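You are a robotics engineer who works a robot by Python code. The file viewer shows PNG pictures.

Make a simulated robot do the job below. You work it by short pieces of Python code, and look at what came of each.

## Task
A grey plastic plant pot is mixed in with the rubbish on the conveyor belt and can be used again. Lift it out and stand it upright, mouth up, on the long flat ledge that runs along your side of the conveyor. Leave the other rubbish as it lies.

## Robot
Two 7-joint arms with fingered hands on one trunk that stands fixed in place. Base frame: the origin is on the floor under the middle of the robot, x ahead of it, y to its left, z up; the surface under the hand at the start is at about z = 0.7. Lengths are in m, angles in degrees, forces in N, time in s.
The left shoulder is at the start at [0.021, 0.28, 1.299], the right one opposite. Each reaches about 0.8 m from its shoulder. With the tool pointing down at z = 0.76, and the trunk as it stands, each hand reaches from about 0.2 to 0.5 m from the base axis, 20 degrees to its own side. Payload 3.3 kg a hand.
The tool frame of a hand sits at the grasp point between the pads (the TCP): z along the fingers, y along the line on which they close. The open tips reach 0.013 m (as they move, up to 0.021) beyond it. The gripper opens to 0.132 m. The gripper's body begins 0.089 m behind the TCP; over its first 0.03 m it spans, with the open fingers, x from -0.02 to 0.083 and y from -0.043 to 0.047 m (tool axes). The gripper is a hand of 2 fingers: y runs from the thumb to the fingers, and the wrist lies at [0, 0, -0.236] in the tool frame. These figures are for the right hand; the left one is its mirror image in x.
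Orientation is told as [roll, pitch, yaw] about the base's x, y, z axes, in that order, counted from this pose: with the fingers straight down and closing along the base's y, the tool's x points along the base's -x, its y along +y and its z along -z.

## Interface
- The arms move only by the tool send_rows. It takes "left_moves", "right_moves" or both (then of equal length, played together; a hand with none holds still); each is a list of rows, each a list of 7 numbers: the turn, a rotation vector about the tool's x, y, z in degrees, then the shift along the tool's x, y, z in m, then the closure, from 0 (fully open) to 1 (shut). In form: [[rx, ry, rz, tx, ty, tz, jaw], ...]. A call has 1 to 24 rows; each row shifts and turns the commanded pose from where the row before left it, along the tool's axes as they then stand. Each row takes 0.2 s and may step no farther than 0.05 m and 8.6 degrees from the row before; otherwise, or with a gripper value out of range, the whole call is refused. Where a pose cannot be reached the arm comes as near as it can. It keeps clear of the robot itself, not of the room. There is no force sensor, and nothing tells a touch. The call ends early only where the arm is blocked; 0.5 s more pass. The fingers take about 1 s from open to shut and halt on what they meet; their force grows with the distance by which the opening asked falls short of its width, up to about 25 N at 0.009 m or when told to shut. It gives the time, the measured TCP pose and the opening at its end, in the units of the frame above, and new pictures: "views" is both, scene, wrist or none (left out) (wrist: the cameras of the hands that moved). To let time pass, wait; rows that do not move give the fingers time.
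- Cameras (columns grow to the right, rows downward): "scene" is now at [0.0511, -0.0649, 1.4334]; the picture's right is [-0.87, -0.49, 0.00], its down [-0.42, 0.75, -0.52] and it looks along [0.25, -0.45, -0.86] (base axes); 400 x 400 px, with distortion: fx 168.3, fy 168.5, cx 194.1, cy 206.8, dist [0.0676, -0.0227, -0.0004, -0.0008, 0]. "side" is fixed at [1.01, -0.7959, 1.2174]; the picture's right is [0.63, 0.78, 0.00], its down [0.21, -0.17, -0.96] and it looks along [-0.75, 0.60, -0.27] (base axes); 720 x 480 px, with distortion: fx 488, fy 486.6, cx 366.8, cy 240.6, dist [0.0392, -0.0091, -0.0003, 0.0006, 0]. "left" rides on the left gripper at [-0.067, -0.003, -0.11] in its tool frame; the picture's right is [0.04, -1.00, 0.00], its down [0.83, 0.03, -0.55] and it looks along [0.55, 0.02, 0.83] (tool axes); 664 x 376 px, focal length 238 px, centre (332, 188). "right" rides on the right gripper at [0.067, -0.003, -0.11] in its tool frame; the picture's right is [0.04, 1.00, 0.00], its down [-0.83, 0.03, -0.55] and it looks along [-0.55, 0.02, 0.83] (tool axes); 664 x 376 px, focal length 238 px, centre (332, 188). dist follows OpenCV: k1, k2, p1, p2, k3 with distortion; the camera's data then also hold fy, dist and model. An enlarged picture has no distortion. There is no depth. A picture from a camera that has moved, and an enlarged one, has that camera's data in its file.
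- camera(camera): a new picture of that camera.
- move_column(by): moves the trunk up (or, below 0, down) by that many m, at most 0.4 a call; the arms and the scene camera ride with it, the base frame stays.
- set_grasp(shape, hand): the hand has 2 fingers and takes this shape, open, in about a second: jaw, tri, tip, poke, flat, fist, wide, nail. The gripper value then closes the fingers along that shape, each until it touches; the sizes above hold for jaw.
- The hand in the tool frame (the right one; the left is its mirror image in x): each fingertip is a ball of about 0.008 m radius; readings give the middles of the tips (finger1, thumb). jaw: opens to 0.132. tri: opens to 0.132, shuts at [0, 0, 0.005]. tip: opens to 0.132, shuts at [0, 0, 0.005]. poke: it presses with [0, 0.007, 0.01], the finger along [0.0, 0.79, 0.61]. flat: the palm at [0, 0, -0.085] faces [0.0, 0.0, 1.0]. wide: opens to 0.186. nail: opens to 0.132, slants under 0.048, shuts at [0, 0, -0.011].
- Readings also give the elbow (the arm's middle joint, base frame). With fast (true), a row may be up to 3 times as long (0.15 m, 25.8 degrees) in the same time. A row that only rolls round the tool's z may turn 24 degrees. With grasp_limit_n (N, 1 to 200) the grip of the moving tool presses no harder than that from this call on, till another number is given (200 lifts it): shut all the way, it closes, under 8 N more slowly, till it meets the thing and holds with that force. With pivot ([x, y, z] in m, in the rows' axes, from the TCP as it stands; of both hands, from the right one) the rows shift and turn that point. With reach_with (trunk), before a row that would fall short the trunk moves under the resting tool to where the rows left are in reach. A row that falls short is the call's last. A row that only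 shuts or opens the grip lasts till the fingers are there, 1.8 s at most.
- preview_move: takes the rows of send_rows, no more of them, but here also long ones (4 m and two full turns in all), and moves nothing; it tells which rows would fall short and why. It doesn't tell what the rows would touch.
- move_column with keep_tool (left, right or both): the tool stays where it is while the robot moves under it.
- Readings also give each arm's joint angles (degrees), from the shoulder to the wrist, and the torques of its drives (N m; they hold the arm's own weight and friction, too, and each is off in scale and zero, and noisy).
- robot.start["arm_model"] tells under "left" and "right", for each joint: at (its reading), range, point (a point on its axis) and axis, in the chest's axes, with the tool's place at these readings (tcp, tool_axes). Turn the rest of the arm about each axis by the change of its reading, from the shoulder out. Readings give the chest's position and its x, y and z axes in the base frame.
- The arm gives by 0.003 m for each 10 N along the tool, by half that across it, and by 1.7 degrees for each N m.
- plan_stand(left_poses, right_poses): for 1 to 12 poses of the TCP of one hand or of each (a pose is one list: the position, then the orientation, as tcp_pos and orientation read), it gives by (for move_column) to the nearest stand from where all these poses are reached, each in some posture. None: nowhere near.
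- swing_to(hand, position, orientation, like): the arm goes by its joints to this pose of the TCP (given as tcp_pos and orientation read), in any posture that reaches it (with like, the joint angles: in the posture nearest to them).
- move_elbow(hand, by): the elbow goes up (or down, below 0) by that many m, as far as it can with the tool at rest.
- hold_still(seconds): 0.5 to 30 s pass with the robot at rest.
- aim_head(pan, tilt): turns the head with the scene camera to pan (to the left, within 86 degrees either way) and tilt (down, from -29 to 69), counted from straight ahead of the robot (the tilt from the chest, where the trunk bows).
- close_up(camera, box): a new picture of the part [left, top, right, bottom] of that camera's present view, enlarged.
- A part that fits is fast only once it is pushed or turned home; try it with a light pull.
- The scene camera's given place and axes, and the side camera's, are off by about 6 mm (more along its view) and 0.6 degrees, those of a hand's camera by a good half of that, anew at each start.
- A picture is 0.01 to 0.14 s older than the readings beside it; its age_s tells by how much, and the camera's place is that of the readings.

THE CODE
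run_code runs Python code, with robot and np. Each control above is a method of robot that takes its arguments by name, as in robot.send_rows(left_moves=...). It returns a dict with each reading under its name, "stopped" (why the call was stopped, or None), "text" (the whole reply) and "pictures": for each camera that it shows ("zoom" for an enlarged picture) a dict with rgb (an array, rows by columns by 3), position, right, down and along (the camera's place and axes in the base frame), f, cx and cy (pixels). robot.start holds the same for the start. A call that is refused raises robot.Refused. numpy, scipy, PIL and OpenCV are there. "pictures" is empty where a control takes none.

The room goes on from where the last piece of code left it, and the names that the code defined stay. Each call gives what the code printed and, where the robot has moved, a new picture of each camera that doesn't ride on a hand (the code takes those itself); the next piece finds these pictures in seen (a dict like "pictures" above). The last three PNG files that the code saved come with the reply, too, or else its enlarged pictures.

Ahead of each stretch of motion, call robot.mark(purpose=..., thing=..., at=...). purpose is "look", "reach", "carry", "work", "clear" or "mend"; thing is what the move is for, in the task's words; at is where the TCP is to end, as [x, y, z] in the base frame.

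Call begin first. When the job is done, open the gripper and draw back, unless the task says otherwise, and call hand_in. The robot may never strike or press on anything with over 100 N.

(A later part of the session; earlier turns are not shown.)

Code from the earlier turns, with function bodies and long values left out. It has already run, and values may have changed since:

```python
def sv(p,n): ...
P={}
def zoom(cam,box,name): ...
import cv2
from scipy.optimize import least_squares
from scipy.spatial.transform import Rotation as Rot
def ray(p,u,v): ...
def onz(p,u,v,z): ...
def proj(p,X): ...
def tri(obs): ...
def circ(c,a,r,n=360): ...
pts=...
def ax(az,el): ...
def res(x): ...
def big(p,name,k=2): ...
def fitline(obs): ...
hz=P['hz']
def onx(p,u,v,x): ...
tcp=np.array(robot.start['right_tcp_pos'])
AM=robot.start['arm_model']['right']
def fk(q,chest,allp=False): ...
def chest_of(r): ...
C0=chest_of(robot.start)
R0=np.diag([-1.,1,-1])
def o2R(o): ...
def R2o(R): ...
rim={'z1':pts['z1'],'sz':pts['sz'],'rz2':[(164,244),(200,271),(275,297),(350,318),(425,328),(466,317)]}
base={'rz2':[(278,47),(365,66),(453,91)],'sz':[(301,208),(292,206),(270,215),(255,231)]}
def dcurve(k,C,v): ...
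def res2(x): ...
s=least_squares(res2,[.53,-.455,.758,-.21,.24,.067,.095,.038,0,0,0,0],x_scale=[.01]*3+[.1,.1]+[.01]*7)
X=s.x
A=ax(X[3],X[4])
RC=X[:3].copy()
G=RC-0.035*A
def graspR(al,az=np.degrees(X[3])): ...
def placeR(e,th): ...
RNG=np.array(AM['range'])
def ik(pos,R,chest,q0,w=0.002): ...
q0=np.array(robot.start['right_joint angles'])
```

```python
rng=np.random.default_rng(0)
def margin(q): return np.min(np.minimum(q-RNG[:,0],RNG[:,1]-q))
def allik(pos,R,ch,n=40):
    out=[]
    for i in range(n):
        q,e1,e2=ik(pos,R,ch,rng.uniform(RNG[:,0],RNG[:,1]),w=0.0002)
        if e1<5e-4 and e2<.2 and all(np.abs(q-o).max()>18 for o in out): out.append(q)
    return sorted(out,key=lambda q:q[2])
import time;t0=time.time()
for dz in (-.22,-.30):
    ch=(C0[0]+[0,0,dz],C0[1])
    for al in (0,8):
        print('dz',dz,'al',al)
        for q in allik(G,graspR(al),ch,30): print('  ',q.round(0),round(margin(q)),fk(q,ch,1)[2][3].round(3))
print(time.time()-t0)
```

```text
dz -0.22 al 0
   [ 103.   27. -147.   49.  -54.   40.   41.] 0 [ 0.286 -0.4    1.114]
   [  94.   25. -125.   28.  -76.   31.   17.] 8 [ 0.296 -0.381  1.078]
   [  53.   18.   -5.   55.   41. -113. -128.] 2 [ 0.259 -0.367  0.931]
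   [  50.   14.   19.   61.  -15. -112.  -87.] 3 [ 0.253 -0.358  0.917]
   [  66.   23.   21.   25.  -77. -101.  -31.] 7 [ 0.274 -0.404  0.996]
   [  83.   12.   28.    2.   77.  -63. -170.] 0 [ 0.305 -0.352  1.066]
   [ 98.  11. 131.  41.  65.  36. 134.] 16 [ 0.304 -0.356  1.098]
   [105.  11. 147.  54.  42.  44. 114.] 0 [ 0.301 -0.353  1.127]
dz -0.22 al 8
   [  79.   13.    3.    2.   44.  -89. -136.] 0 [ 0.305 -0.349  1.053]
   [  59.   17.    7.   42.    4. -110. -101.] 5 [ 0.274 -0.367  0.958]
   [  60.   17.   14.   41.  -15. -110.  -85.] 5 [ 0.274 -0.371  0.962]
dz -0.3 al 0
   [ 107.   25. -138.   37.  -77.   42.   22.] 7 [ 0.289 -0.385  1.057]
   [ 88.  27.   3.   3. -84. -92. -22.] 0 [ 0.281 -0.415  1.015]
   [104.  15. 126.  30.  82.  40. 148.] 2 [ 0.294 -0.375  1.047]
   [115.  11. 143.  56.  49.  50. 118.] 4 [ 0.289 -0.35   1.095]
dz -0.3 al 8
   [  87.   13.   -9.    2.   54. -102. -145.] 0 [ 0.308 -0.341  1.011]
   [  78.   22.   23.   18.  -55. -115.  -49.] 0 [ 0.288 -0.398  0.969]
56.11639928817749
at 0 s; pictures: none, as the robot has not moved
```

```python
PT=np.array(AM['point']);AXS=np.array(AM['axis']);AXS/=np.linalg.norm(AXS,axis=1)[:,None];AT=np.array(AM['at']);TA=np.array(AM['tool_axes']).T;TC=np.array(AM['tcp'])
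def rod(a,t):
    K=np.array([[0,-a[2],a[1]],[a[2],0,-a[0]],[-a[1],a[0],0]]);return np.eye(3)+np.sin(t)*K+(1-np.cos(t))*K@K
def fkj(q,ch):
    cp,cR=ch;R=cR.copy();t=cp.copy();ps=[];as_=[]
    for i in range(7):
        ps.append(R@PT[i]+t);as_.append(R@AXS[i]);Ri=rod(AXS[i],np.radians(q[i]-AT[i]));t=R@(PT[i]-Ri@PT[i])+t;R=R@Ri
    pos=R@TC+t;ps=np.array(ps);as_=np.array(as_)
    return pos,R@TA,ps,np.vstack([np.cross(as_,pos-ps).T,as_.T])
MID=RNG.mean(1);HALF=(RNG[:,1]-RNG[:,0])/2
def ik2(pos,R,ch,q,it=60,k=0.05):
    q=np.array(q,float)
    for i in range(it):
        p,Rt,ps,J=fkj(q,ch);e=np.r_[pos-p,0.2*cv2.Rodrigues(R@Rt.T)[0].ravel()];J=J.copy();J[3:]*=.2
        Ji=J.T@np.linalg.inv(J@J.T+1e-4*np.eye(6));dq=Ji@e
        u=(q-MID)/HALF
        if i<it-8: dq+=(np.eye(7)-np.linalg.pinv(J)@J)@(-k*u**5*5)
        n=np.abs(dq).max()
        if n>.3:dq*=.3/n
        q=np.clip(q+np.degrees(dq),RNG[:,0],RNG[:,1])
    p,Rt,ps,J=fkj(q,ch);return q,np.linalg.norm(pos-p),np.degrees(np.linalg.norm(cv2.Rodrigues(R@Rt.T)[0])),ps
FL=np.diag([-1.,-1,1])
def chz(dz): return (C0[0]+[0,0,dz],C0[1])
for dz in (-.10,-.13,-.16,-.19):
    for al in (-10,-5,0,5):
        q,e1,e2,ps=ik2(G,graspR(al)@FL,chz(dz),[55,17,10,40,0,-95,85]);print(dz,al,q.round(0),round(e1,4),round(e2,1),ps[3].round(3),round(margin(q)))
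print()
for dz in (-.05,-.15):
  for xy in ((.40,-.20),(.45,-.15),(.50,-.10),(.55,-.05)):
    for th in (0,20,40):
        q,e1,e2,ps=ik2(np.r_[xy,.95],placeR(15,th)@FL,chz(dz),[20,17,10,90,0,-40,85]);print(dz,xy,th,q.round(0),round(e1,4),round(e2,1),ps[3].round(3),ps[5].round(3),round(margin(q)))
```

```text
-0.1 -10 [ 35.  10.  18.  62.   4. -88.  77.] 0.0 0.0 [ 0.204 -0.34   0.978] 27
-0.1 -5 [ 40.  12.  15.  53.   5. -89.  77.] 0.0 0.0 [ 0.223 -0.348  0.998] 26
-0.1 0 [ 47.  14.  13.  41.   6. -89.  77.] 0.0 0.0 [ 0.245 -0.354  1.025] 26
-0.1 5 [ 62.  17.   8.  12.   0. -79.  82.] 0.0004 0.1 [ 0.279 -0.368  1.09 ] 10
-0.13 -10 [ 35.  11.  17.  68.   6. -94.  76.] 0.0 0.0 [ 0.206 -0.341  0.95 ] 21
-0.13 -5 [ 40.  12.  14.  59.   6. -95.  77.] 0.0 0.0 [ 0.224 -0.349  0.968] 20
-0.13 0 [ 46.  14.  12.  48.   7. -96.  77.] 0.0 0.0 [ 0.243 -0.355  0.992] 19
-0.13 5 [ 55.  15.  10.  32.   7. -93.  76.] 0.0 0.0 [ 0.265 -0.36   1.028] 22
-0.16 -10 [ 36.  11.  16.  72.   7. -99.  76.] 0.0 0.0 [ 0.21  -0.344  0.925] 16
-0.16 -5 [  41.   13.   14.   64.    7. -101.   77.] 0.0 0.0 [ 0.226 -0.351  0.942] 14
-0.16 0 [  46.   14.   11.   54.    7. -102.   77.] 0.0 0.0 [ 0.243 -0.356  0.963] 13
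-0.16 5 [  53.   15.    9.   41.    8. -100.   76.] 0.0 0.0 [ 0.262 -0.361  0.993] 15
-0.19 -10 [  38.   12.   15.   75.    7. -105.   76.] 0.0 0.0 [ 0.216 -0.348  0.901] 10
-0.19 -5 [  42.   14.   13.   67.    7. -106.   77.] 0.0 0.0 [ 0.231 -0.354  0.918] 9
-0.19 0 [  47.   15.   11.   58.    7. -107.   77.] 0.0 0.0 [ 0.246 -0.359  0.938] 8
-0.19 5 [  54.   16.    8.   46.    8. -106.   77.] 0.0 0.0 [ 0.263 -0.363  0.964] 9

-0.05 (0.4, -0.2) 0 [-17.  13. -41. 128.  48. -26.  75.] 0.0 0.0 [-0.043 -0.326  0.967] [ 0.172 -0.2    1.011] 16
-0.05 (0.4, -0.2) 20 [-24.  16.  -6. 130. -11. -26. 104.] 0.0 0.0 [-0.071 -0.356  0.982] [ 0.186 -0.278  1.011] 14
-0.05 (0.4, -0.2) 40 [-15.  24.   9. 121. -46. -10. 121.] 0.0 0.0 [-0.022 -0.402  0.987] [ 0.225 -0.347  1.011] 23
-0.05 (0.45, -0.15) 0 [ -4.   5. -46. 116.  52. -28.  74.] 0.0 0.0 [ 0.018 -0.283  0.956] [ 0.222 -0.15   1.011] 28
-0.05 (0.45, -0.15) 20 [-10.  15. -22. 122.   3. -32.  99.] 0.0 0.0 [-0.004 -0.345  0.965] [ 0.236 -0.228  1.011] 22
-0.05 (0.45, -0.15) 40 [ -3.  18.  -0. 114. -43. -19. 117.] 0.0 0.0 [ 0.033 -0.368  0.97 ] [ 0.275 -0.297  1.011] 30
-0.05 (0.5, -0.1) 0 [  9.  -2. -51. 100.  56. -29.  79.] 0.0 0.0 [ 0.082 -0.249  0.964] [ 0.272 -0.1    1.011] 21
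-0.05 (0.5, -0.1) 20 [  4.  11. -34. 110.  12. -33.  98.] 0.0 0.0 [ 0.063 -0.321  0.962] [ 0.286 -0.178  1.011] 34
-0.05 (0.5, -0.1) 40 [  7.  11.  -9. 103. -38. -23. 112.] 0.0 0.0 [ 0.084 -0.333  0.968] [ 0.325 -0.247  1.011] 34
-0.05 (0.55, -0.05) 0 [ 24.  -7. -60.  80.  58. -33.  93.] 0.0 0.0 [ 0.149 -0.222  0.992] [ 0.322 -0.05   1.011] 16
-0.05 (0.55, -0.05) 20 [ 17.   6. -42.  94.  17. -32. 101.] 0.0 0.0 [ 0.125 -0.29   0.975] [ 0.336 -0.128  1.011] 29
-0.05 (0.55, -0.05) 40 [ 18.   7. -18.  89. -29. -23. 108.] 0.0 0.0 [ 0.137 -0.305  0.981] [ 0.375 -0.197  1.011] 30
-0.15 (0.4, -0.2) 0 [-13.  -7. -39. 144.  58. -42.  37.] 0.0215 3.3 [-0.022 -0.228  0.864] [ 0.177 -0.193  1.001] 0
-0.15 (0.4, -0.2) 20 [-14.  29.  -9. 144. -14. -49. 124.] 0.027 3.3 [-0.013 -0.416  0.892] [ 0.194 -0.282  0.999] 0
-0.15 (0.4, -0.2) 40 [ -8.  44.   5. 138. -41. -18. 150.] 0.0 0.0 [ 0.019 -0.483  0.939] [ 0.225 -0.347  1.011] 6
-0.15 (0.45, -0.15) 0 [  0. -11. -44. 132.  65. -39.  40.] 0.0 0.0 [ 0.041 -0.207  0.866] [ 0.222 -0.15   1.011] 12
-0.15 (0.45, -0.15) 20 [ -1.  16. -20. 137.  -4. -55. 108.] 0.0 0.0 [ 0.043 -0.348  0.865] [ 0.236 -0.228  1.011] 7
-0.15 (0.45, -0.15) 40 [  9.  29.  -4. 129. -50. -29. 146.] 0.0 0.0 [ 0.087 -0.42   0.901] [ 0.275 -0.297  1.011] 15
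-0.15 (0.5, -0.1) 0 [ 13. -12. -47. 115.  68. -39.  50.] 0.0 0.0 [ 0.101 -0.196  0.88 ] [ 0.272 -0.1    1.011] 11
-0.15 (0.5, -0.1) 20 [ 13.  12. -35. 124.  14. -55.  99.] 0.0 0.0 [ 0.107 -0.324  0.873] [ 0.286 -0.178  1.011] 20
-0.15 (0.5, -0.1) 40 [ 18.  14.  -7. 117. -52. -36. 135.] 0.0 0.0 [ 0.134 -0.349  0.888] [ 0.325 -0.247  1.011] 27
-0.15 (0.55, -0.05) 0 [ 29. -12. -55.  94.  69. -43.  69.] 0.0 0.0 [ 0.168 -0.196  0.91 ] [ 0.322 -0.05   1.011] 11
-0.15 (0.55, -0.05) 20 [ 25.   7. -43. 108.  18. -52. 101.] 0.0 0.0 [ 0.162 -0.294  0.892] [ 0.336 -0.128  1.011] 30
-0.15 (0.55, -0.05) 40 [ 25.   5. -12. 102. -43. -39. 122.] 0.0 0.0 [ 0.17  -0.3    0.897] [ 0.375 -0.197  1.011] 28
at 0 s; pictures: none, as the robot has not moved
```

```python
def off(p): return (p[...,0]-p[...,1])/np.sqrt(2)
def simswing(qa,qb,ch):
    pa=fkj(qa,ch)[0];pb=fkj(qb,ch)[0]
    for t in np.linspace(0,1,11):
        p,R,ps,J=fkj(qa+(qb-qa)*t,ch);d=pb-pa;u=np.clip((p-pa)@d/(d@d),0,1)
        print(round(t,1),p.round(3),'off',round(off(p),3),'dev',round(np.linalg.norm(p-pa-u*d),3),'z',R[:,2].round(2),'x',R[:,0].round(2),'elb',ps[3].round(2))
for fl,seed in ((FL,85),(np.eye(3),-95)):
  for z,al in ((1.02,-15),):
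    q,e1,e2,ps=ik2(np.array([.50,-.448,z]),graspR(al)@fl,chz(0),[55,17,10,40,0,-95,seed]);print(q.round(0),e1,e2)
    simswing(q0,q,chz(0))
```

```text
[  41.   13.   14.   86.    6. -114.   77.] 2.2887833992611187e-16 0.0
0.0 [ 0.348 -0.454  1.203] off 0.567 dev 0.0 z [ 0.  0. -1.] x [-1. -0. -0.] elb [ 0.13 -0.45  1.51]
0.1 [ 0.41  -0.499  1.211] off 0.643 dev 0.07 z [ 0.35  0.02 -0.94] x [-0.93  0.11 -0.34] elb [ 0.09 -0.5   1.48]
0.2 [ 0.466 -0.545  1.235] off 0.715 dev 0.145 z [ 0.65 -0.01 -0.76] x [-0.73  0.3  -0.62] elb [ 0.07 -0.54  1.43]
0.3 [ 0.503 -0.598  1.266] off 0.779 dev 0.216 z [ 0.84 -0.11 -0.53] x [-0.4   0.52 -0.76] elb [ 0.05 -0.56  1.38]
0.4 [ 0.517 -0.656  1.287] off 0.83 dev 0.274 z [ 0.91 -0.28 -0.3 ] x [-0.02  0.71 -0.7 ] elb [ 0.05 -0.57  1.31]
0.5 [ 0.512 -0.71   1.283] off 0.864 dev 0.312 z [ 0.86 -0.48 -0.18] x [ 0.35  0.81 -0.47] elb [ 0.06 -0.57  1.25]
0.6 [ 0.498 -0.743  1.245] off 0.877 dev 0.323 z [ 0.73 -0.65 -0.21] x [ 0.63  0.76 -0.14] elb [ 0.08 -0.55  1.2 ]
0.7 [ 0.488 -0.739  1.179] off 0.868 dev 0.302 z [ 0.59 -0.71 -0.38] x [0.8  0.57 0.17] elb [ 0.11 -0.51  1.15]
0.8 [ 0.488 -0.687  1.103] off 0.831 dev 0.242 z [ 0.47 -0.63 -0.62] x [0.88 0.28 0.37] elb [ 0.15 -0.47  1.12]
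0.9 [ 0.496 -0.586  1.043] off 0.765 dev 0.138 z [ 0.36 -0.4  -0.84] x [ 0.92 -0.01  0.4 ] elb [ 0.19 -0.42  1.1 ]
1.0 [ 0.5   -0.448  1.02 ] off 0.67 dev 0.0 z [ 0.25 -0.05 -0.97] x [ 0.95 -0.2   0.26] elb [ 0.23 -0.35  1.1 ]
[  42.   11.   20.   86.   -6. -114.  -96.] 5.551115123125783e-17 0.0
0.0 [ 0.348 -0.454  1.203] off 0.567 dev 0.0 z [ 0.  0. -1.] x [-1. -0. -0.] elb [ 0.13 -0.45  1.51]
0.1 [ 0.408 -0.499  1.211] off 0.641 dev 0.069 z [ 0.34  0.01 -0.94] x [-0.92 -0.18 -0.34] elb [ 0.09 -0.5   1.48]
0.2 [ 0.46  -0.546  1.234] off 0.712 dev 0.142 z [ 0.63 -0.02 -0.78] x [-0.75 -0.29 -0.6 ] elb [ 0.07 -0.54  1.43]
0.3 [ 0.495 -0.599  1.262] off 0.774 dev 0.211 z [ 0.83 -0.12 -0.55] x [-0.55 -0.34 -0.76] elb [ 0.05 -0.56  1.37]
0.4 [ 0.51  -0.656  1.279] off 0.824 dev 0.267 z [ 0.9  -0.27 -0.34] x [-0.43 -0.34 -0.84] elb [ 0.05 -0.57  1.31]
0.5 [ 0.507 -0.707  1.272] off 0.858 dev 0.303 z [ 0.86 -0.46 -0.23] x [-0.39 -0.28 -0.87] elb [ 0.06 -0.57  1.25]
0.6 [ 0.496 -0.737  1.233] off 0.872 dev 0.314 z [ 0.74 -0.62 -0.26] x [-0.44 -0.16 -0.88] elb [ 0.08 -0.54  1.19]
0.7 [ 0.489 -0.731  1.17 ] off 0.863 dev 0.293 z [ 0.61 -0.68 -0.41] x [-0.54  0.03 -0.84] elb [ 0.12 -0.51  1.15]
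0.8 [ 0.491 -0.679  1.098] off 0.827 dev 0.233 z [ 0.49 -0.59 -0.64] x [-0.67  0.21 -0.71] elb [ 0.16 -0.46  1.12]
0.9 [ 0.499 -0.581  1.042] off 0.763 dev 0.133 z [ 0.38 -0.37 -0.85] x [-0.82  0.29 -0.5 ] elb [ 0.2  -0.41  1.1 ]
1.0 [ 0.5   -0.448  1.02 ] off 0.67 dev 0.0 z [ 0.25 -0.05 -0.97] x [-0.95  0.2  -0.26] elb [ 0.23 -0.34  1.1 ]
at 0 s; pictures: none, as the robot has not moved
```

```python
from scipy.spatial.transform import Slerp
def rows_from(poses,jaws):
    rows=[]
    for (p0,Ra),(p1,Rb),j in zip(poses[:-1],poses[1:],jaws):
        rv=Rot.from_matrix(Ra.T@Rb).as_rotvec(degrees=True);t=Ra.T@(p1-p0);rows.append([float(v) for v in np.r_[rv,t,j]])
    return rows
def seg(pa,oa,pb,ob,n):
    return [(np.array(pa)+(np.array(pb)-np.array(pa))*t,o2R(np.array(oa)+(np.array(ob)-np.array(oa))*t)) for t in np.linspace(0,1,n+1)[1:]]
p0=np.array(robot.start['right_tcp_pos']);o0=np.array(robot.start['right_orientation'])
for name,yaw in (('noflip',-11.7),('flip+',168.3),('flip-',-191.7)):
    poses=[(p0,o2R(o0))]+seg(p0,o0,G+[0,0,.25],[0,0,yaw],20)+seg(G+[0,0,.25],[0,0,yaw],G+[0,0,.10],[0,0,yaw],4)
    o=robot.preview_move(right_moves=rows_from(poses,[0]*24));print(name,o['text'],'\n')
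print(o.keys())
```

```text
noflip right hand would fall short: row 18, 19, 20, 21, 22, 23, 24 (row 18: joint 1, 2 at its end (1 is at the shoulder); short by 0.01 m and 1.0 degrees; another posture of the arm reaches the last pose; with reach_with the robot looks for a place from which the rows are in reach)
right fingertips at the last pose, as now bent (base frame): [[0.51, -0.374, 0.85], [0.48, -0.519, 0.85]] 

flip+ right hand would fall short: row 18, 19, 20, 21, 22, 23, 24 (row 18: joint 1, 2 at its end (1 is at the shoulder); short by 0.009 m and 6.0 degrees; another posture of the arm reaches the last pose; with reach_with the robot looks for a place from which the rows are in reach)
right fingertips at the last pose, as now bent (base frame): [[0.48, -0.519, 0.85], [0.51, -0.374, 0.85]] 

flip- right hand would fall short: row 17, 18, 19, 20, 21, 22, 23, 24 (row 17: joint 1, 7 at its end (1 is at the shoulder); short by 0.016 m and 11.0 degrees; another posture of the arm reaches the last pose; with reach_with the robot looks for a place from which the rows are in reach)
right fingertips at the last pose, as now bent (base frame): [[0.48, -0.52, 0.851], [0.51, -0.375, 0.85]] 

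dict_keys(['stopped', 'text', 'right hand would fall short', 'right fingertips at the last pose, as now bent (base frame)', 'pictures'])
at 0 s; pictures: scene, side
```

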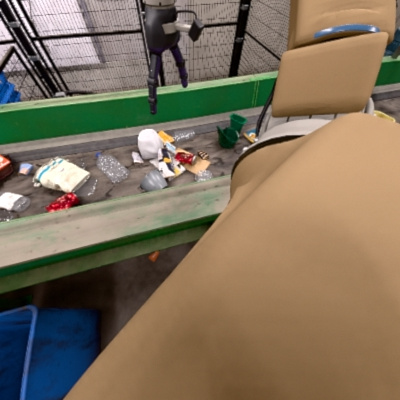

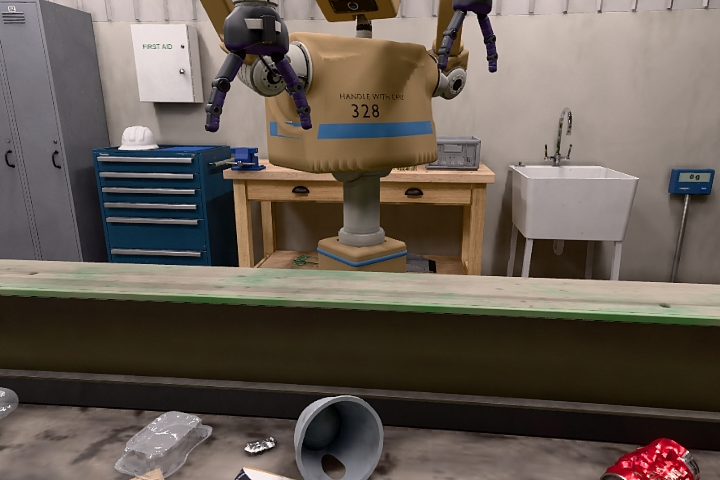

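```python
def ikfix(pos,R,ch,q,j,val,it=50):
    q=np.array(q,float);q[j]=val
    for i in range(it):
        p,Rt,ps,J=fkj(q,ch);e=np.r_[pos-p,0.2*cv2.Rodrigues(R@Rt.T)[0].ravel()];J=J.copy();J[3:]*=.2;J[:,j]=0
        dq=J.T@np.linalg.solve(J@J.T+1e-5*np.eye(6),e);n=np.abs(dq).max()
        if n>.3:dq*=.3/n
        q=np.clip(q+np.degrees(dq),RNG[:,0],RNG[:,1])
    p,Rt,ps,J=fkj(q,ch);return q,np.linalg.norm(pos-p),np.degrees(np.linalg.norm(cv2.Rodrigues(R@Rt.T)[0])),ps
def devs(qa,qb,ch):
    pa=fkj(qa,ch)[0];pb=fkj(qb,ch)[0];d=pb-pa;pp=np.array([fkj(qa+(qb-qa)*t,ch)[0] for t in np.linspace(0,1,21)])
    u=np.clip((pp-pa)@d/(d@d),0,1);return np.linalg.norm(pp-pa-u[:,None]*d,axis=1).max(),np.linalg.norm(np.diff(pp,axis=0),axis=1).sum(),pp[:,2].min()
for z,al in ((1.02,-20),(.97,-10),(.97,-20)):
  print('z',z,al)
  q=np.array([41,13,14,86,6,-114,77.])
  for j5 in (0,-20,-40,-55,-65,-75):
    q,e1,e2,ps=ikfix(np.array([.50,-.448,z]),graspR(al)@FL,chz(0),q,4,j5);print(j5,q.round(0),round(e1,4),round(e2,1),ps[3].round(2),np.round(devs(q0,q,chz(0)),3))
```

```text
z 1.02 -20
0 [  38.   11.   19.   92.    0. -111.   80.] 0.0 0.0 [ 0.22 -0.34  1.09] [0.299 0.753 1.02 ]
-20 [  40.    7.   28.   91.  -20. -111.   91.] 0.0 0.0 [ 0.22 -0.33  1.09] [0.287 0.714 1.02 ]
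-40 [  44.    4.   37.   89.  -40. -113.  103.] 0.0 0.0 [ 0.24 -0.32  1.1 ] [0.28  0.696 1.02 ]
-55 [  47.    2.   44.   86.  -55. -115.  111.] 0.0005 0.1 [ 0.25 -0.31  1.12] [0.278 0.696 1.02 ]
-65 [  50.    1.   49.   84.  -65. -115.  117.] 0.0099 2.4 [ 0.26 -0.3   1.13] [0.277 0.699 1.023]
-75 [  54.   -0.   55.   81.  -75. -115.  123.] 0.0237 5.7 [ 0.27 -0.3   1.14] [0.277 0.71  1.029]
z 0.97 -10
0 [  41.   12.   16.   76.    0. -108.   81.] 0.0 0.0 [ 0.23 -0.35  1.1 ] [0.335 0.861 0.97 ]
-20 [  42.   10.   24.   75.  -20. -109.   95.] 0.0 0.0 [ 0.23 -0.34  1.1 ] [0.32  0.818 0.97 ]
-40 [  45.    9.   32.   72.  -40. -110.  108.] 0.0 0.0 [ 0.24 -0.34  1.11] [0.31  0.795 0.97 ]
-55 [  48.    9.   37.   68.  -55. -111.  119.] 0.0 0.0 [ 0.25 -0.34  1.12] [0.307 0.791 0.97 ]
-65 [  50.   10.   40.   64.  -65. -112.  127.] 0.0 0.0 [ 0.25 -0.35  1.13] [0.307 0.797 0.97 ]
-75 [  53.   10.   43.   59.  -75. -114.  135.] 0.0 0.0 [ 0.26 -0.35  1.14] [0.308 0.809 0.968]
z 0.97 -20
0 [  33.    9.   20.   89.    0. -103.   79.] 0.0 0.0 [ 0.2  -0.33  1.07] [0.295 0.761 0.97 ]
-20 [  35.    7.   28.   88.  -20. -103.   92.] 0.0 0.0 [ 0.2  -0.33  1.08] [0.28  0.715 0.97 ]
-40 [  37.    5.   35.   86.  -40. -104.  105.] 0.0 0.0 [ 0.21 -0.32  1.08] [0.27  0.687 0.97 ]
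-55 [  40.    5.   40.   83.  -55. -105.  115.] 0.0 0.0 [ 0.22 -0.32  1.09] [0.265 0.679 0.97 ]
-65 [  42.    5.   43.   80.  -65. -107.  122.] 0.0 0.0 [ 0.23 -0.32  1.1 ] [0.263 0.681 0.97 ]
-75 [  45.    5.   47.   77.  -75. -108.  129.] 0.0 0.0 [ 0.24 -0.32  1.11] [0.265 0.689 0.97 ]
at 0 s; pictures: none, as the robot has not moved
```

```python
def gR(al,rho): return rod(A,np.radians(rho))@graspR(al)
print(gR(0,10)[:,2])
for dz in (-.16,-.2,-.24,-.28,-.32):
  for al in (-10,-5,0,5):
    s_=''
    for rho in (-10,0,10,20):
        q,e1,e2,ps=ik2(G,gR(al,rho),chz(dz),[-60,140,20,70,-40,35,50],it=40);s_+=f' | rho {rho} {q.round(0)} {e1:.3f} {e2:.1f}' if e1<.002 and e2<1 else ' | -'
    print(dz,al,s_)
```

```text
[ 0.0301  0.1646 -0.9859]
-0.16 -10  | - | - | - | -
-0.16 -5  | - | - | - | -
-0.16 0  | - | - | - | -
-0.16 5  | - | - | - | -
-0.2 -10  | - | - | - | -
-0.2 -5  | - | - | - | -
-0.2 0  | - | - | - | -
-0.2 5  | - | - | - | -
-0.24 -10  | - | rho 0 [-64. 144.  27.  75. -42.  23.  54.] 0.000 0.0 | rho 10 [-62. 140.  22.  74. -29.  31.  53.] 0.000 0.0 | rho 20 [-64. 137.  17.  69. -15.  41.  54.] 0.000 0.0
-0.24 -5  | - | - | rho 10 [-66. 145.  20.  65. -29.  41.  53.] 0.000 0.0 | -
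-0.24 0  | - | - | - | -
-0.24 5  | - | - | - | -
-0.28 -10  | - | rho 0 [-59. 144.  29.  75. -47.  26.  52.] 0.000 0.0 | rho 10 [-57. 140.  24.  74. -36.  34.  50.] 0.000 0.0 | rho 20 [-58. 136.  19.  71. -23.  43.  51.] 0.000 0.0
-0.28 -5  | - | - | rho 10 [-60. 145.  21.  66. -36.  44.  50.] 0.000 0.0 | rho 20 [-62. 141.  16.  62. -21.  53.  53.] 0.000 0.0
-0.28 0  | - | - | - | rho 20 [-66. 145.  11.  54. -12.  63.  59.] 0.000 0.0
-0.28 5  | - | - | - | -
-0.32 -10  | - | rho 0 [-54. 145.  29.  75. -52.  30.  50.] 0.000 0.0 | rho 10 [-52. 140.  25.  74. -42.  37.  48.] 0.000 0.0 | rho 20 [-52. 136.  20.  70. -30.  47.  48.] 0.000 0.0
-0.32 -5  | - | - | rho 10 [-56. 145.  21.  65. -41.  48.  47.] 0.000 0.0 | rho 20 [-56. 141.  16.  62. -26.  56.  50.] 0.000 0.0
-0.32 0  | - | - | - | rho 20 [-60. 146.  10.  54. -15.  67.  58.] 0.000 0.0
-0.32 5  | - | - | - | -
at 0 s; pictures: none, as the robot has not moved
```

```python
pre=np.array([.50,-.448,1.0]);Rpre=graspR(-15)@FL
q,e1,e2,ps=ik2(pre,Rpre,chz(0),[41,13,14,86,6,-110,77]);print(q.round(0),e1,e2,R2o(Rpre))
def show(r):
    for k in ('stopped','time','right_tcp_pos','right_orientation','right_grip_width','right_fingertips','right_joint angles','right_joint torques','right_elbow','chest position','left_tcp_pos'): print(k,r.get(k))
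robot.mark(purpose='reach',thing='grey plastic plant pot',at=[float(v) for v in G])
try:
    r=robot.swing_to(hand='right',position=[float(v) for v in pre],orientation=[float(v) for v in R2o(Rpre)],like=[float(v) for v in q]);show(r)
except robot.Refused as e: print('refused',e)
```

```text
[  39.   13.   14.   85.    9. -111.   75.] 2.9893669801409083e-16 0.0 [  0.     15.    168.292]
stopped None
time 5.4
right_tcp_pos [0.4992, -0.4477, 1.0002]
right_orientation [0.2, 15.0, 168.2]
right_grip_width 0.1319
right_fingertips [[0.0002, 0.0735, 0.0051], [0.0001, -0.074, 0.0049]]
right_joint angles [38.8, 13.3, 12.9, 86.3, 9.8, -111.7, 75.2]
right_joint torques [11.33, 5.25, -0.37, 4.23, -0.21, 0.26, 0.1]
right_elbow [0.2198, -0.3534, 1.0932]
chest position [0.006, -0.0013, 1.2973]
left_tcp_pos [0.3478, -0.0047, 1.3006]
at 5 s; pictures: scene, side
```

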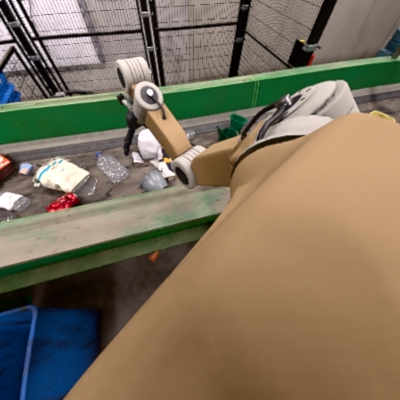

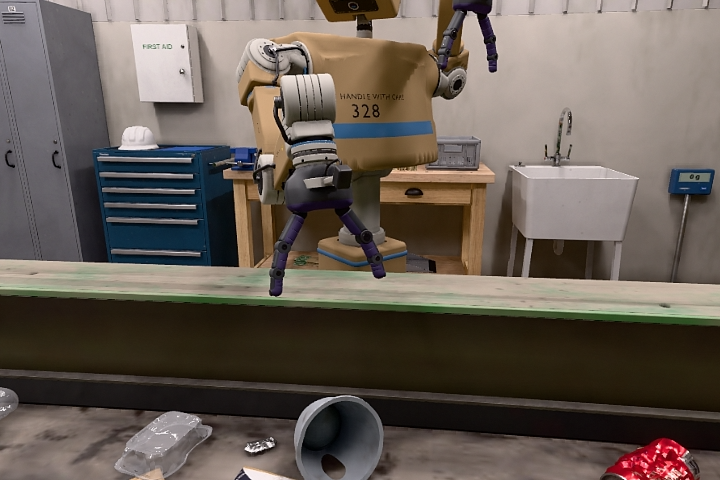

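```python
P['r1']=robot.camera(camera='right')['pictures']['right'];big(P['r1'],'r1b.png');rr1=r
u,v=proj(P['r1'],G)[0];zoom('right',[int(u-80),int(v-60),int(u+80),int(v+60)],'r1z')
P['side1']=seen['side']
r=robot.move_column(by=-0.11);show(r);rr2=r
P['r2']=robot.camera(camera='right')['pictures']['right'];big(P['r2'],'r2b.png')
u,v=proj(P['r2'],G)[0];zoom('right',[int(u-100),int(v-70),int(u+100),int(v+70)],'r2z')
```

```text
r1z {'position': array([ 0.5367, -0.4524,  1.1235]), 'right': array([-0.1658, -0.9861,  0.0115]), 'down': array([-0.9345,  0.1609,  0.3174]), 'along': array([-0.3148,  0.0419, -0.9483]), 'f': 744.0, 'cx': 338.3, 'cy': 350.9, 'age_s': 0.113} (376, 664, 3)
stopped None
time 7.3
right_tcp_pos [0.4989, -0.4483, 0.8913]
right_orientation [0.2, 15.1, 168.2]
right_grip_width 0.1319
right_fingertips [[0.0002, 0.0735, 0.0051], [0.0001, -0.074, 0.0049]]
right_joint angles [39.3, 16.0, 7.2, 86.9, 22.6, -112.8, 67.6]
right_joint torques [10.99, 4.69, 0.49, 3.74, -0.29, 0.37, 0.02]
right_elbow [0.2196, -0.3624, 0.9853]
chest position [0.0105, -0.0021, 1.1884]
left_tcp_pos [0.3456, -0.0054, 1.1915]
r2z {'position': array([ 0.5371, -0.453 ,  1.0135]), 'right': array([-0.1663, -0.986 ,  0.0132]), 'down': array([-0.9347,  0.1619,  0.3165]), 'along': array([-0.3142,  0.0403, -0.9485]), 'f': 637.7, 'cx': 340.1, 'cy': 295.4, 'age_s': 0.131} (376, 664, 3)
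at 7 s; pictures: scene, side, r1z.png, r2b.png, r2z.png
```

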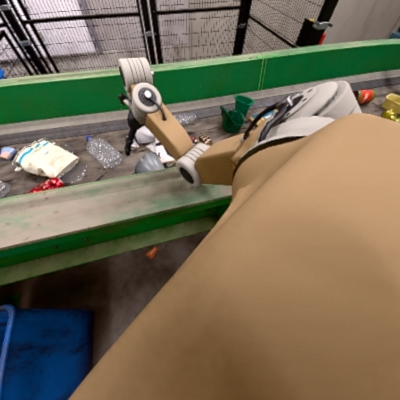

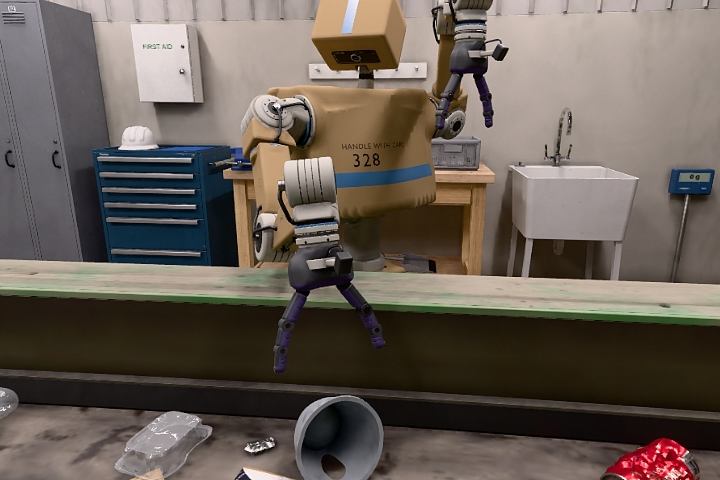

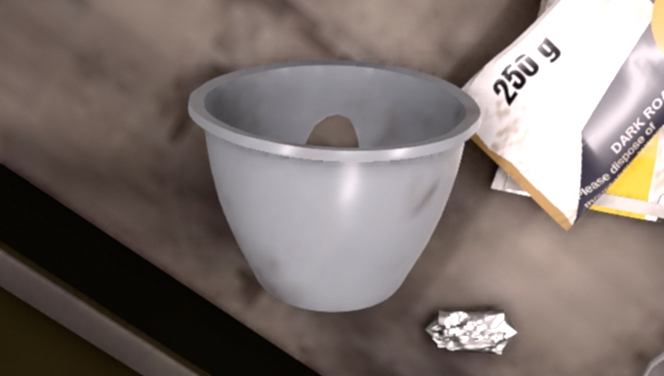

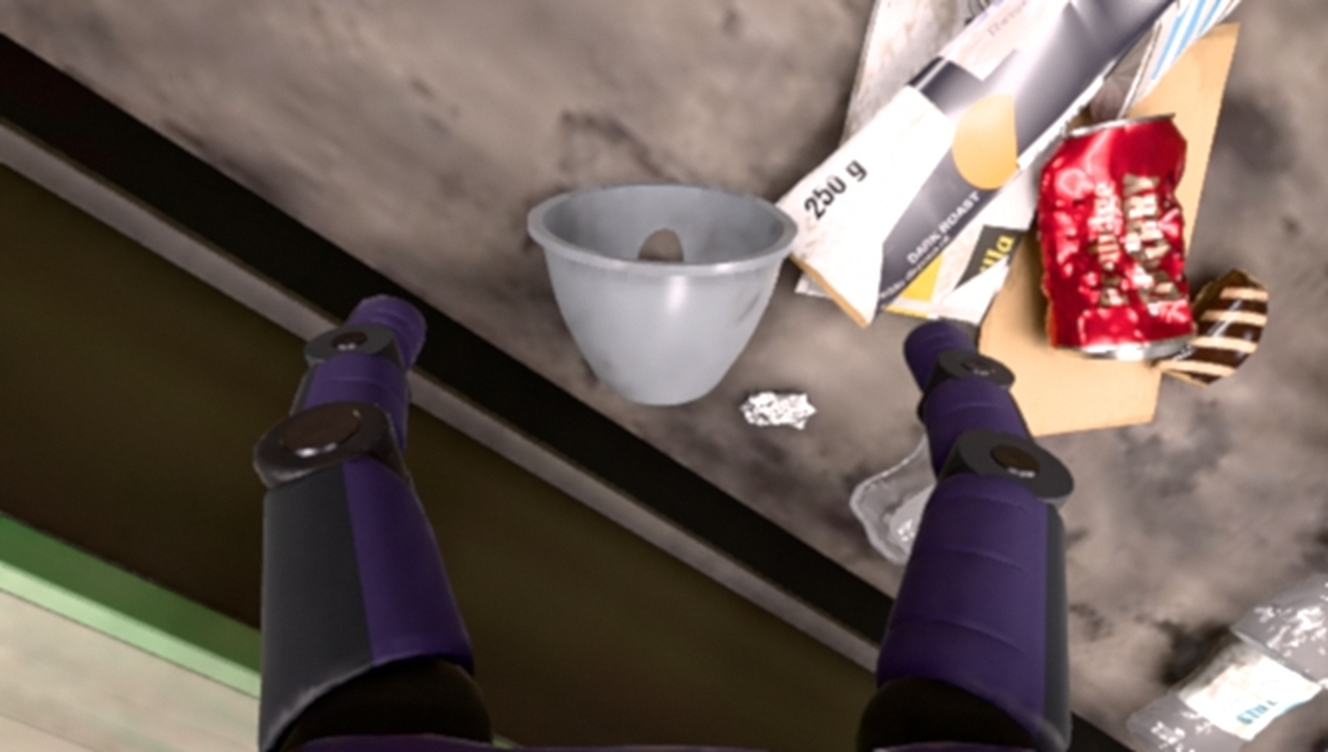

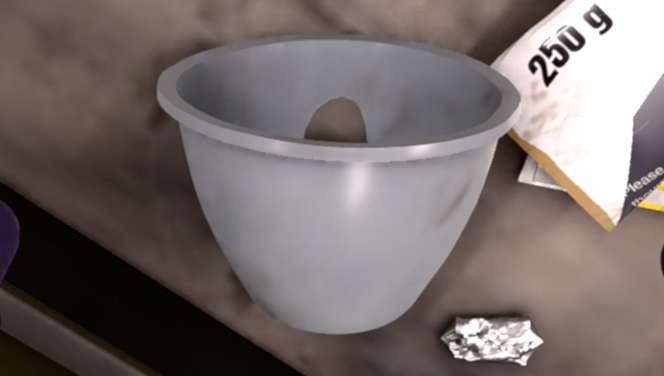

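```python
rim2={'r1z':[(188,102),(200,83),(250,65),(320,59),(400,66),(455,84),(481,113),(465,133),(420,147),(350,151),(280,144),(220,124)],
'r2z':[(157,87),(175,63),(230,42),(310,34),(400,41),(470,58),(510,80),(521,102),(500,126),(440,143),(360,148),(280,140),(200,119)],
'rz2':rim['rz2'],'z1':rim['z1'],'sz':rim['sz']}
base2={'r1z':[(275,297),(300,307),(335,312),(365,308),(388,297)],'r2z':[(270,316),(300,329),(340,334),(375,329),(400,316)],'rz2':base['rz2'],'sz':base['sz']}
def corr(p,c):
    q=dict(p);B=np.array([p['right'],p['down'],p['along']]).T;B2=B@Rot.from_rotvec(c[3:6]).as_matrix()
    q['position']=p['position']+B@c[:3];q['right'],q['down'],q['along']=B2.T;return q
def dc(p,C,v):
    q=proj(p,C);a=q;b=np.roll(q,-1,0);o=[]
    for w in v:
        t=np.clip(((w-a)*(b-a)).sum(1)/((b-a)**2).sum(1),0,1);d=a+(b-a)*t[:,None]-w;i=np.argmin(np.linalg.norm(d,axis=1))
        e=b[i]-a[i];o.append(np.linalg.norm(d[i])*np.sign(e[0]*d[i][1]-e[1]*d[i][0]))
    return np.array(o)*np.linalg.norm(C.mean(0)-p['position'])/p['f']
feat={'bagc':[('rz2',56,54),('r1z',567,230),('r2z',609,231),('sz',365,122)],
      'magc':[('rz2',145,97),('r1z',491,188),('r2z',518,181),('sz',313,165)]}
def cams(x):
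    o={}
    for k in ('rz2','r1z','r2z','r0','r1','r2','rz'):o[k]=corr(P[k],x[8:14])
    for k in ('z1','side0','hz'):o[k]=corr(P[k],x[14:20])
    for k in ('sz','scene0'):o[k]=corr(P[k],x[20:26])
    return o
tipsW=lambda r:[np.array(r['right_tcp_pos'])+o2R(r['right_orientation'])@np.array(t) for t in r['right_fingertips']]
def res3(x):
    a=ax(x[3],x[4]);c=cams(x);o=[]
    for k,v in rim2.items(): o+=list(dc(c[k],circ(x[:3],a,x[5],120),np.array(v))/.0008)
    for k,v in base2.items(): o+=list(dc(c[k],circ(x[:3]-a*x[6],a,x[7],120),np.array(v))/.0008)
    for f in feat.values(): o+=list(np.array(tri([(c[k],u,v) for k,u,v in f])[1])/.001)
    t=tipsW(robot.start)
    for T,uv in ((t[1],(146,433)),(t[0],(465,423))): o+=list((proj(c['hz'],T)[0]-uv)/4)
    for T,uv in ((t[1],(388/2,330/2)),(t[0],(937/2,352/2))): o+=list((proj(c['r0'],T)[0]-uv)/2)
    o+=list(x[8:11]/.002)+list(x[11:14]/.004)
    for i in (14,20):o+=list(x[i:i+3]/.004)+list(x[i+3:i+6]/.007)
    return np.array(o)
x0=np.r_[X[:8],np.zeros(18)]
s=least_squares(res3,x0,x_scale=.01);X3=s.x;print(X3[:8],np.degrees(X3[3:5]));print(X3[8:].reshape(3,6));print(res3(X3).round(1))
c=cams(X3)
for n,f in feat.items():print(n,tri([(c[k],u,v) for k,u,v in f]))
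A=ax(X3[3],X3[4]);RC=X3[:3].copy();G=RC-.035*A;print('G',G)
print(proj(P['r0'],np.array(tipsW(robot.start)))*2)
```

```text
[ 0.5347 -0.455   0.7598 -0.2063  0.2888  0.0666  0.0917  0.0375] [-11.8208  16.5477]
[[-0.0011  0.0019  0.0036 -0.0011  0.0011 -0.0016]
 [ 0.0019 -0.0008 -0.0057  0.0041  0.0023 -0.0005]
 [-0.0008  0.0003 -0.0038  0.0044 -0.0019  0.0042]]
[-1.6  0.1 -0.2 -0.7 -1.   0.2  1.5 -0.7 -1.4 -1.1 -0.6  1.3  0.6  1.4
 -0.1 -0.7 -0.4 -0.3  0.3  0.6 -0.1  0.   0.2  1.2  1.6  1.4 -0.8  0.1
  1.6  0.5  2.8 -1.6 -0.6  1.4  0.2 -0.   0.1  0.5 -1.3  0.3  0.5 -1.
  0.3 -0.   0.5 -0.5  0.   2.8 -0.4 -1.6 -0.9 -0.7 -0.6 -1.  -0.6  0.3
  0.8  0.7  0.3 -0.1 -0.1 -0.6  0.6 -0.3 -0.2 -0.7  1.1 -1.2  0.6  0.8
  0.4  0.6  0.4  0.5  0.8  0.9 -0.1 -0.9 -0.3 -0.2  1.1 -0.5 -0.3 -0.7
 -0.6  1.   1.8 -0.3  0.3 -0.4  0.5 -0.2 -1.4  0.6  0.3 -0.1 -0.2  0.1
 -0.9  0.6 -0.3  0.6]
bagc (array([ 0.45  , -0.5649,  0.7282]), [0.0006359346620573385, 0.00075615293443182, 0.0004393602775608298, 0.0005889859386183421])
magc (array([ 0.4746, -0.532 ,  0.7024]), [0.00039854509397876746, 0.0005126302194645927, 0.0008227102888540386, 0.0008606199277601717])
G [ 0.5019 -0.4482  0.7498]
[[924.9361 356.6375]
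 [396.3712 337.3588]]
at 7 s; pictures: none, as the robot has not moved
```

```python
AZ=np.degrees(X3[3]);EL=np.degrees(X3[4])
G=RC-.036*A;ALG=-2
def cur(r): return np.array(r['right_tcp_pos']),o2R(r['right_orientation'])
pc,Rc=cur(r)
Rg=graspR(ALG,AZ)@FL
sl=Slerp([0,1],Rot.from_matrix([Rc,Rg]))
fr=np.array([.10,.27,.46,.64,.79,.90,.97,1.0]);fo=np.array([.12,.33,.57,.78,.93,1,1,1])
poses=[(pc,Rc)]+[(pc+(G-pc)*a,sl(b).as_matrix()) for a,b in zip(fr,fo)]
rows=rows_from(poses,[0]*8);print(np.round(rows,3))
q=np.array(r['right_joint angles']);ch=chest_of(r)
for p,R in poses:
    q,e1,e2,ps=ik2(p,R,ch,q,it=20,k=0.0);print(p.round(3),q.round(0),round(e1,4),ps[3].round(3),round(off(ps[3]),3))
print(robot.preview_move(right_moves=rows)['text'])
```

```text
[[ 0.024 -1.572 -0.    -0.004 -0.     0.014  0.   ]
 [ 0.041 -2.751 -0.    -0.005 -0.     0.024  0.   ]
 [ 0.047 -3.144 -0.001 -0.005 -0.     0.027  0.   ]
 [ 0.041 -2.751 -0.    -0.003 -0.     0.025  0.   ]
 [ 0.029 -1.965 -0.    -0.002 -0.     0.021  0.   ]
 [ 0.014 -0.917 -0.    -0.001 -0.     0.016  0.   ]
 [ 0.     0.     0.    -0.    -0.     0.01   0.   ]
 [ 0.     0.     0.    -0.    -0.     0.004  0.   ]]
[ 0.499 -0.448  0.891] [  39.   16.    8.   86.   22. -112.   67.] 0.0 [ 0.22  -0.363  0.986] 0.412
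[ 0.499 -0.448  0.877] [  39.   15.    8.   83.   22. -111.   67.] 0.0 [ 0.221 -0.361  0.985] 0.411
[ 0.499 -0.448  0.853] [  40.   15.    8.   77.   22. -108.   66.] 0.0 [ 0.223 -0.357  0.986] 0.41
[ 0.5   -0.448  0.826] [  41.   14.    9.   70.   21. -105.   66.] 0.0 [ 0.228 -0.353  0.989] 0.411
[ 0.5   -0.448  0.801] [  43.   13.   10.   62.   21. -101.   66.] 0.0 [ 0.234 -0.35   0.995] 0.413
[ 0.5   -0.448  0.779] [ 45.  13.  10.  55.  20. -97.  66.] 0.0 [ 0.24  -0.349  1.001] 0.416
[ 0.501 -0.448  0.764] [ 46.  12.  11.  49.  19. -93.  66.] 0.0 [ 0.244 -0.348  1.005] 0.418
[ 0.501 -0.448  0.754] [ 46.  12.  12.  47.  18. -91.  66.] 0.0 [ 0.245 -0.347  1.006] 0.418
[ 0.501 -0.448  0.75 ] [ 46.  12.  12.  46.  18. -90.  67.] 0.0 [ 0.245 -0.347  1.006] 0.418
every row is in reach
right fingertips at the last pose, as now bent (base frame): [[0.487, -0.52, 0.743], [0.517, -0.375, 0.744]]
at 7 s; pictures: scene, side
```

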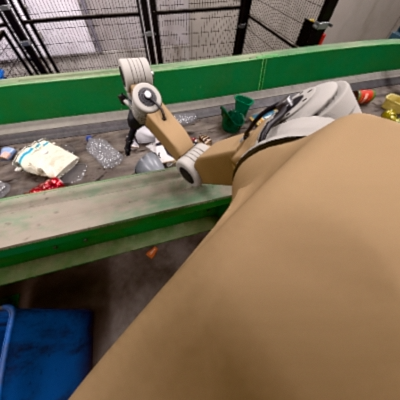

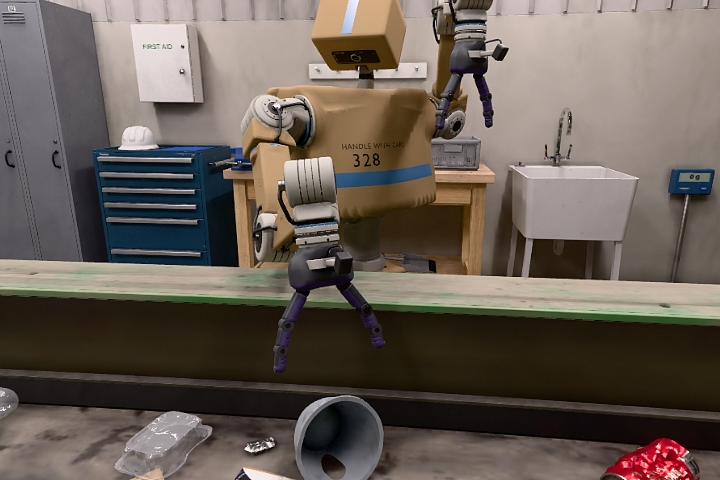

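```python
robot.mark(purpose='reach',thing='grey plastic plant pot',at=[float(v) for v in G])
r=robot.send_rows(right_moves=rows,views='wrist');show(r);rr3=r
P['r3']=r['pictures']['right'];big(P['r3'],'r3b.png')
zoom('side',[250,330,430,480],'d3z')
```

```text
stopped None
time 9.3
right_tcp_pos [0.5022, -0.4455, 0.7498]
right_orientation [-0.4, 2.2, 168.1]
right_grip_width 0.1318
right_fingertips [[0.0002, 0.0735, 0.0051], [0.0001, -0.074, 0.0049]]
right_joint angles [45.3, 11.7, 12.3, 48.2, 18.8, -90.9, 66.1]
right_joint torques [12.18, 4.11, -0.68, 4.87, -0.19, 0.03, 0.07]
right_elbow [0.2446, -0.3457, 1.0001]
chest position [0.0108, -0.0021, 1.1884]
left_tcp_pos [0.3471, -0.0058, 1.1918]
d3z {'position': array([ 1.01  , -0.7959,  1.2174]), 'right': array([0.626 , 0.7799, 0.    ]), 'down': array([ 0.209 , -0.1677, -0.9634]), 'along': array([-0.7513,  0.6031, -0.2679]), 'f': 1582.7, 'cx': 446.6, 'cy': -290.1, 'age_s': 0.113} (482, 720, 3)
at 9 s; pictures: scene, side, r3b.png, d3z.png
```

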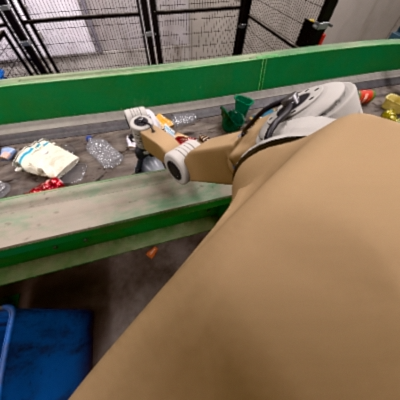

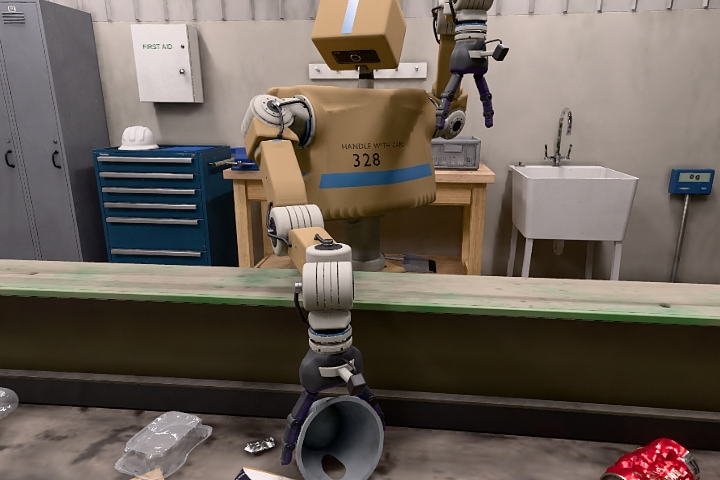

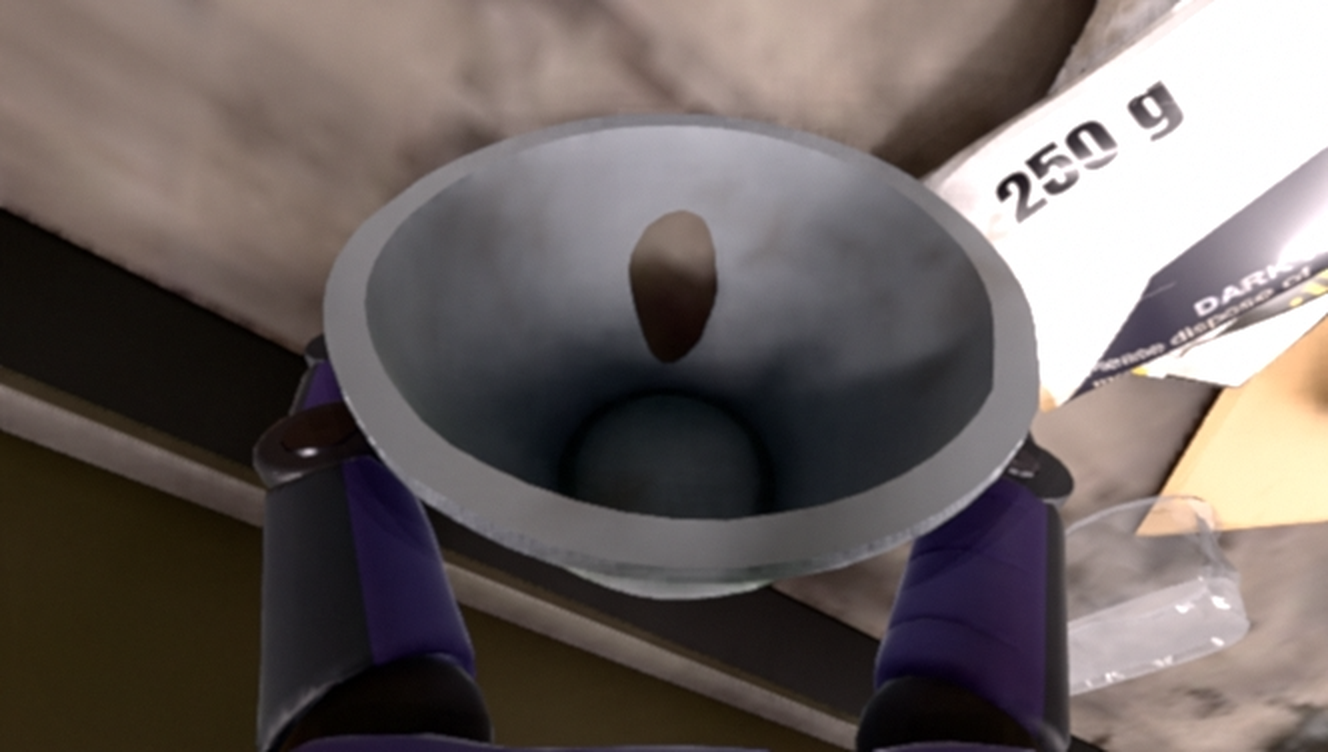

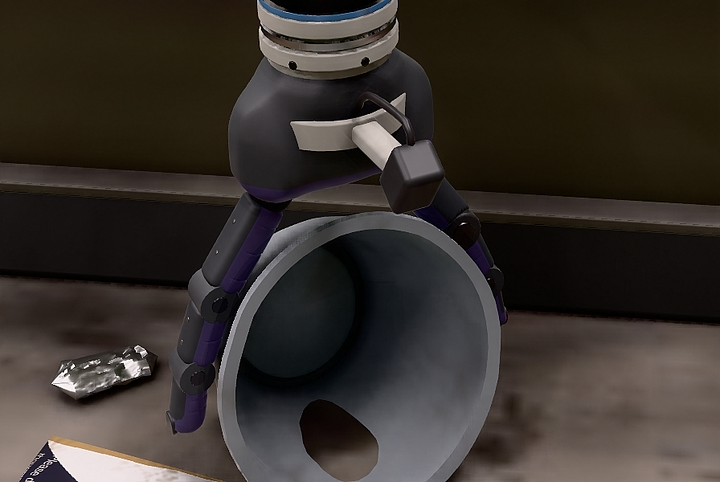

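```python
r=robot.send_rows(right_moves=[[0,0,0,0,0,0,1.0]],grasp_limit_n=14,views='wrist');show(r);rr4=r
P['r4']=r['pictures']['right'];big(P['r4'],'r4b.png')
zoom('side',[250,330,430,480],'d4z')
```

```text
stopped None
time 10.8
right_tcp_pos [0.502, -0.4455, 0.7498]
right_orientation [-0.3, 2.1, 168.1]
right_grip_width 0.1082
right_fingertips [[0.0003, 0.0581, 0.006], [-0.0004, -0.0619, 0.0061]]
right_joint angles [45.2, 11.7, 12.2, 48.4, 18.9, -90.9, 66.1]
right_joint torques [13.17, 4.51, -0.36, 4.44, -0.35, 0.18, 0.07]
right_elbow [0.2446, -0.3457, 1.0001]
chest position [0.0107, -0.0021, 1.1884]
left_tcp_pos [0.347, -0.0058, 1.1917]
d4z {'position': array([ 1.01  , -0.7959,  1.2174]), 'right': array([0.626 , 0.7799, 0.    ]), 'down': array([ 0.209 , -0.1677, -0.9634]), 'along': array([-0.7513,  0.6031, -0.2679]), 'f': 1582.7, 'cx': 446.6, 'cy': -290.1, 'age_s': 0.119} (482, 720, 3)
at 11 s; pictures: scene, side, r4b.png, d4z.png
```

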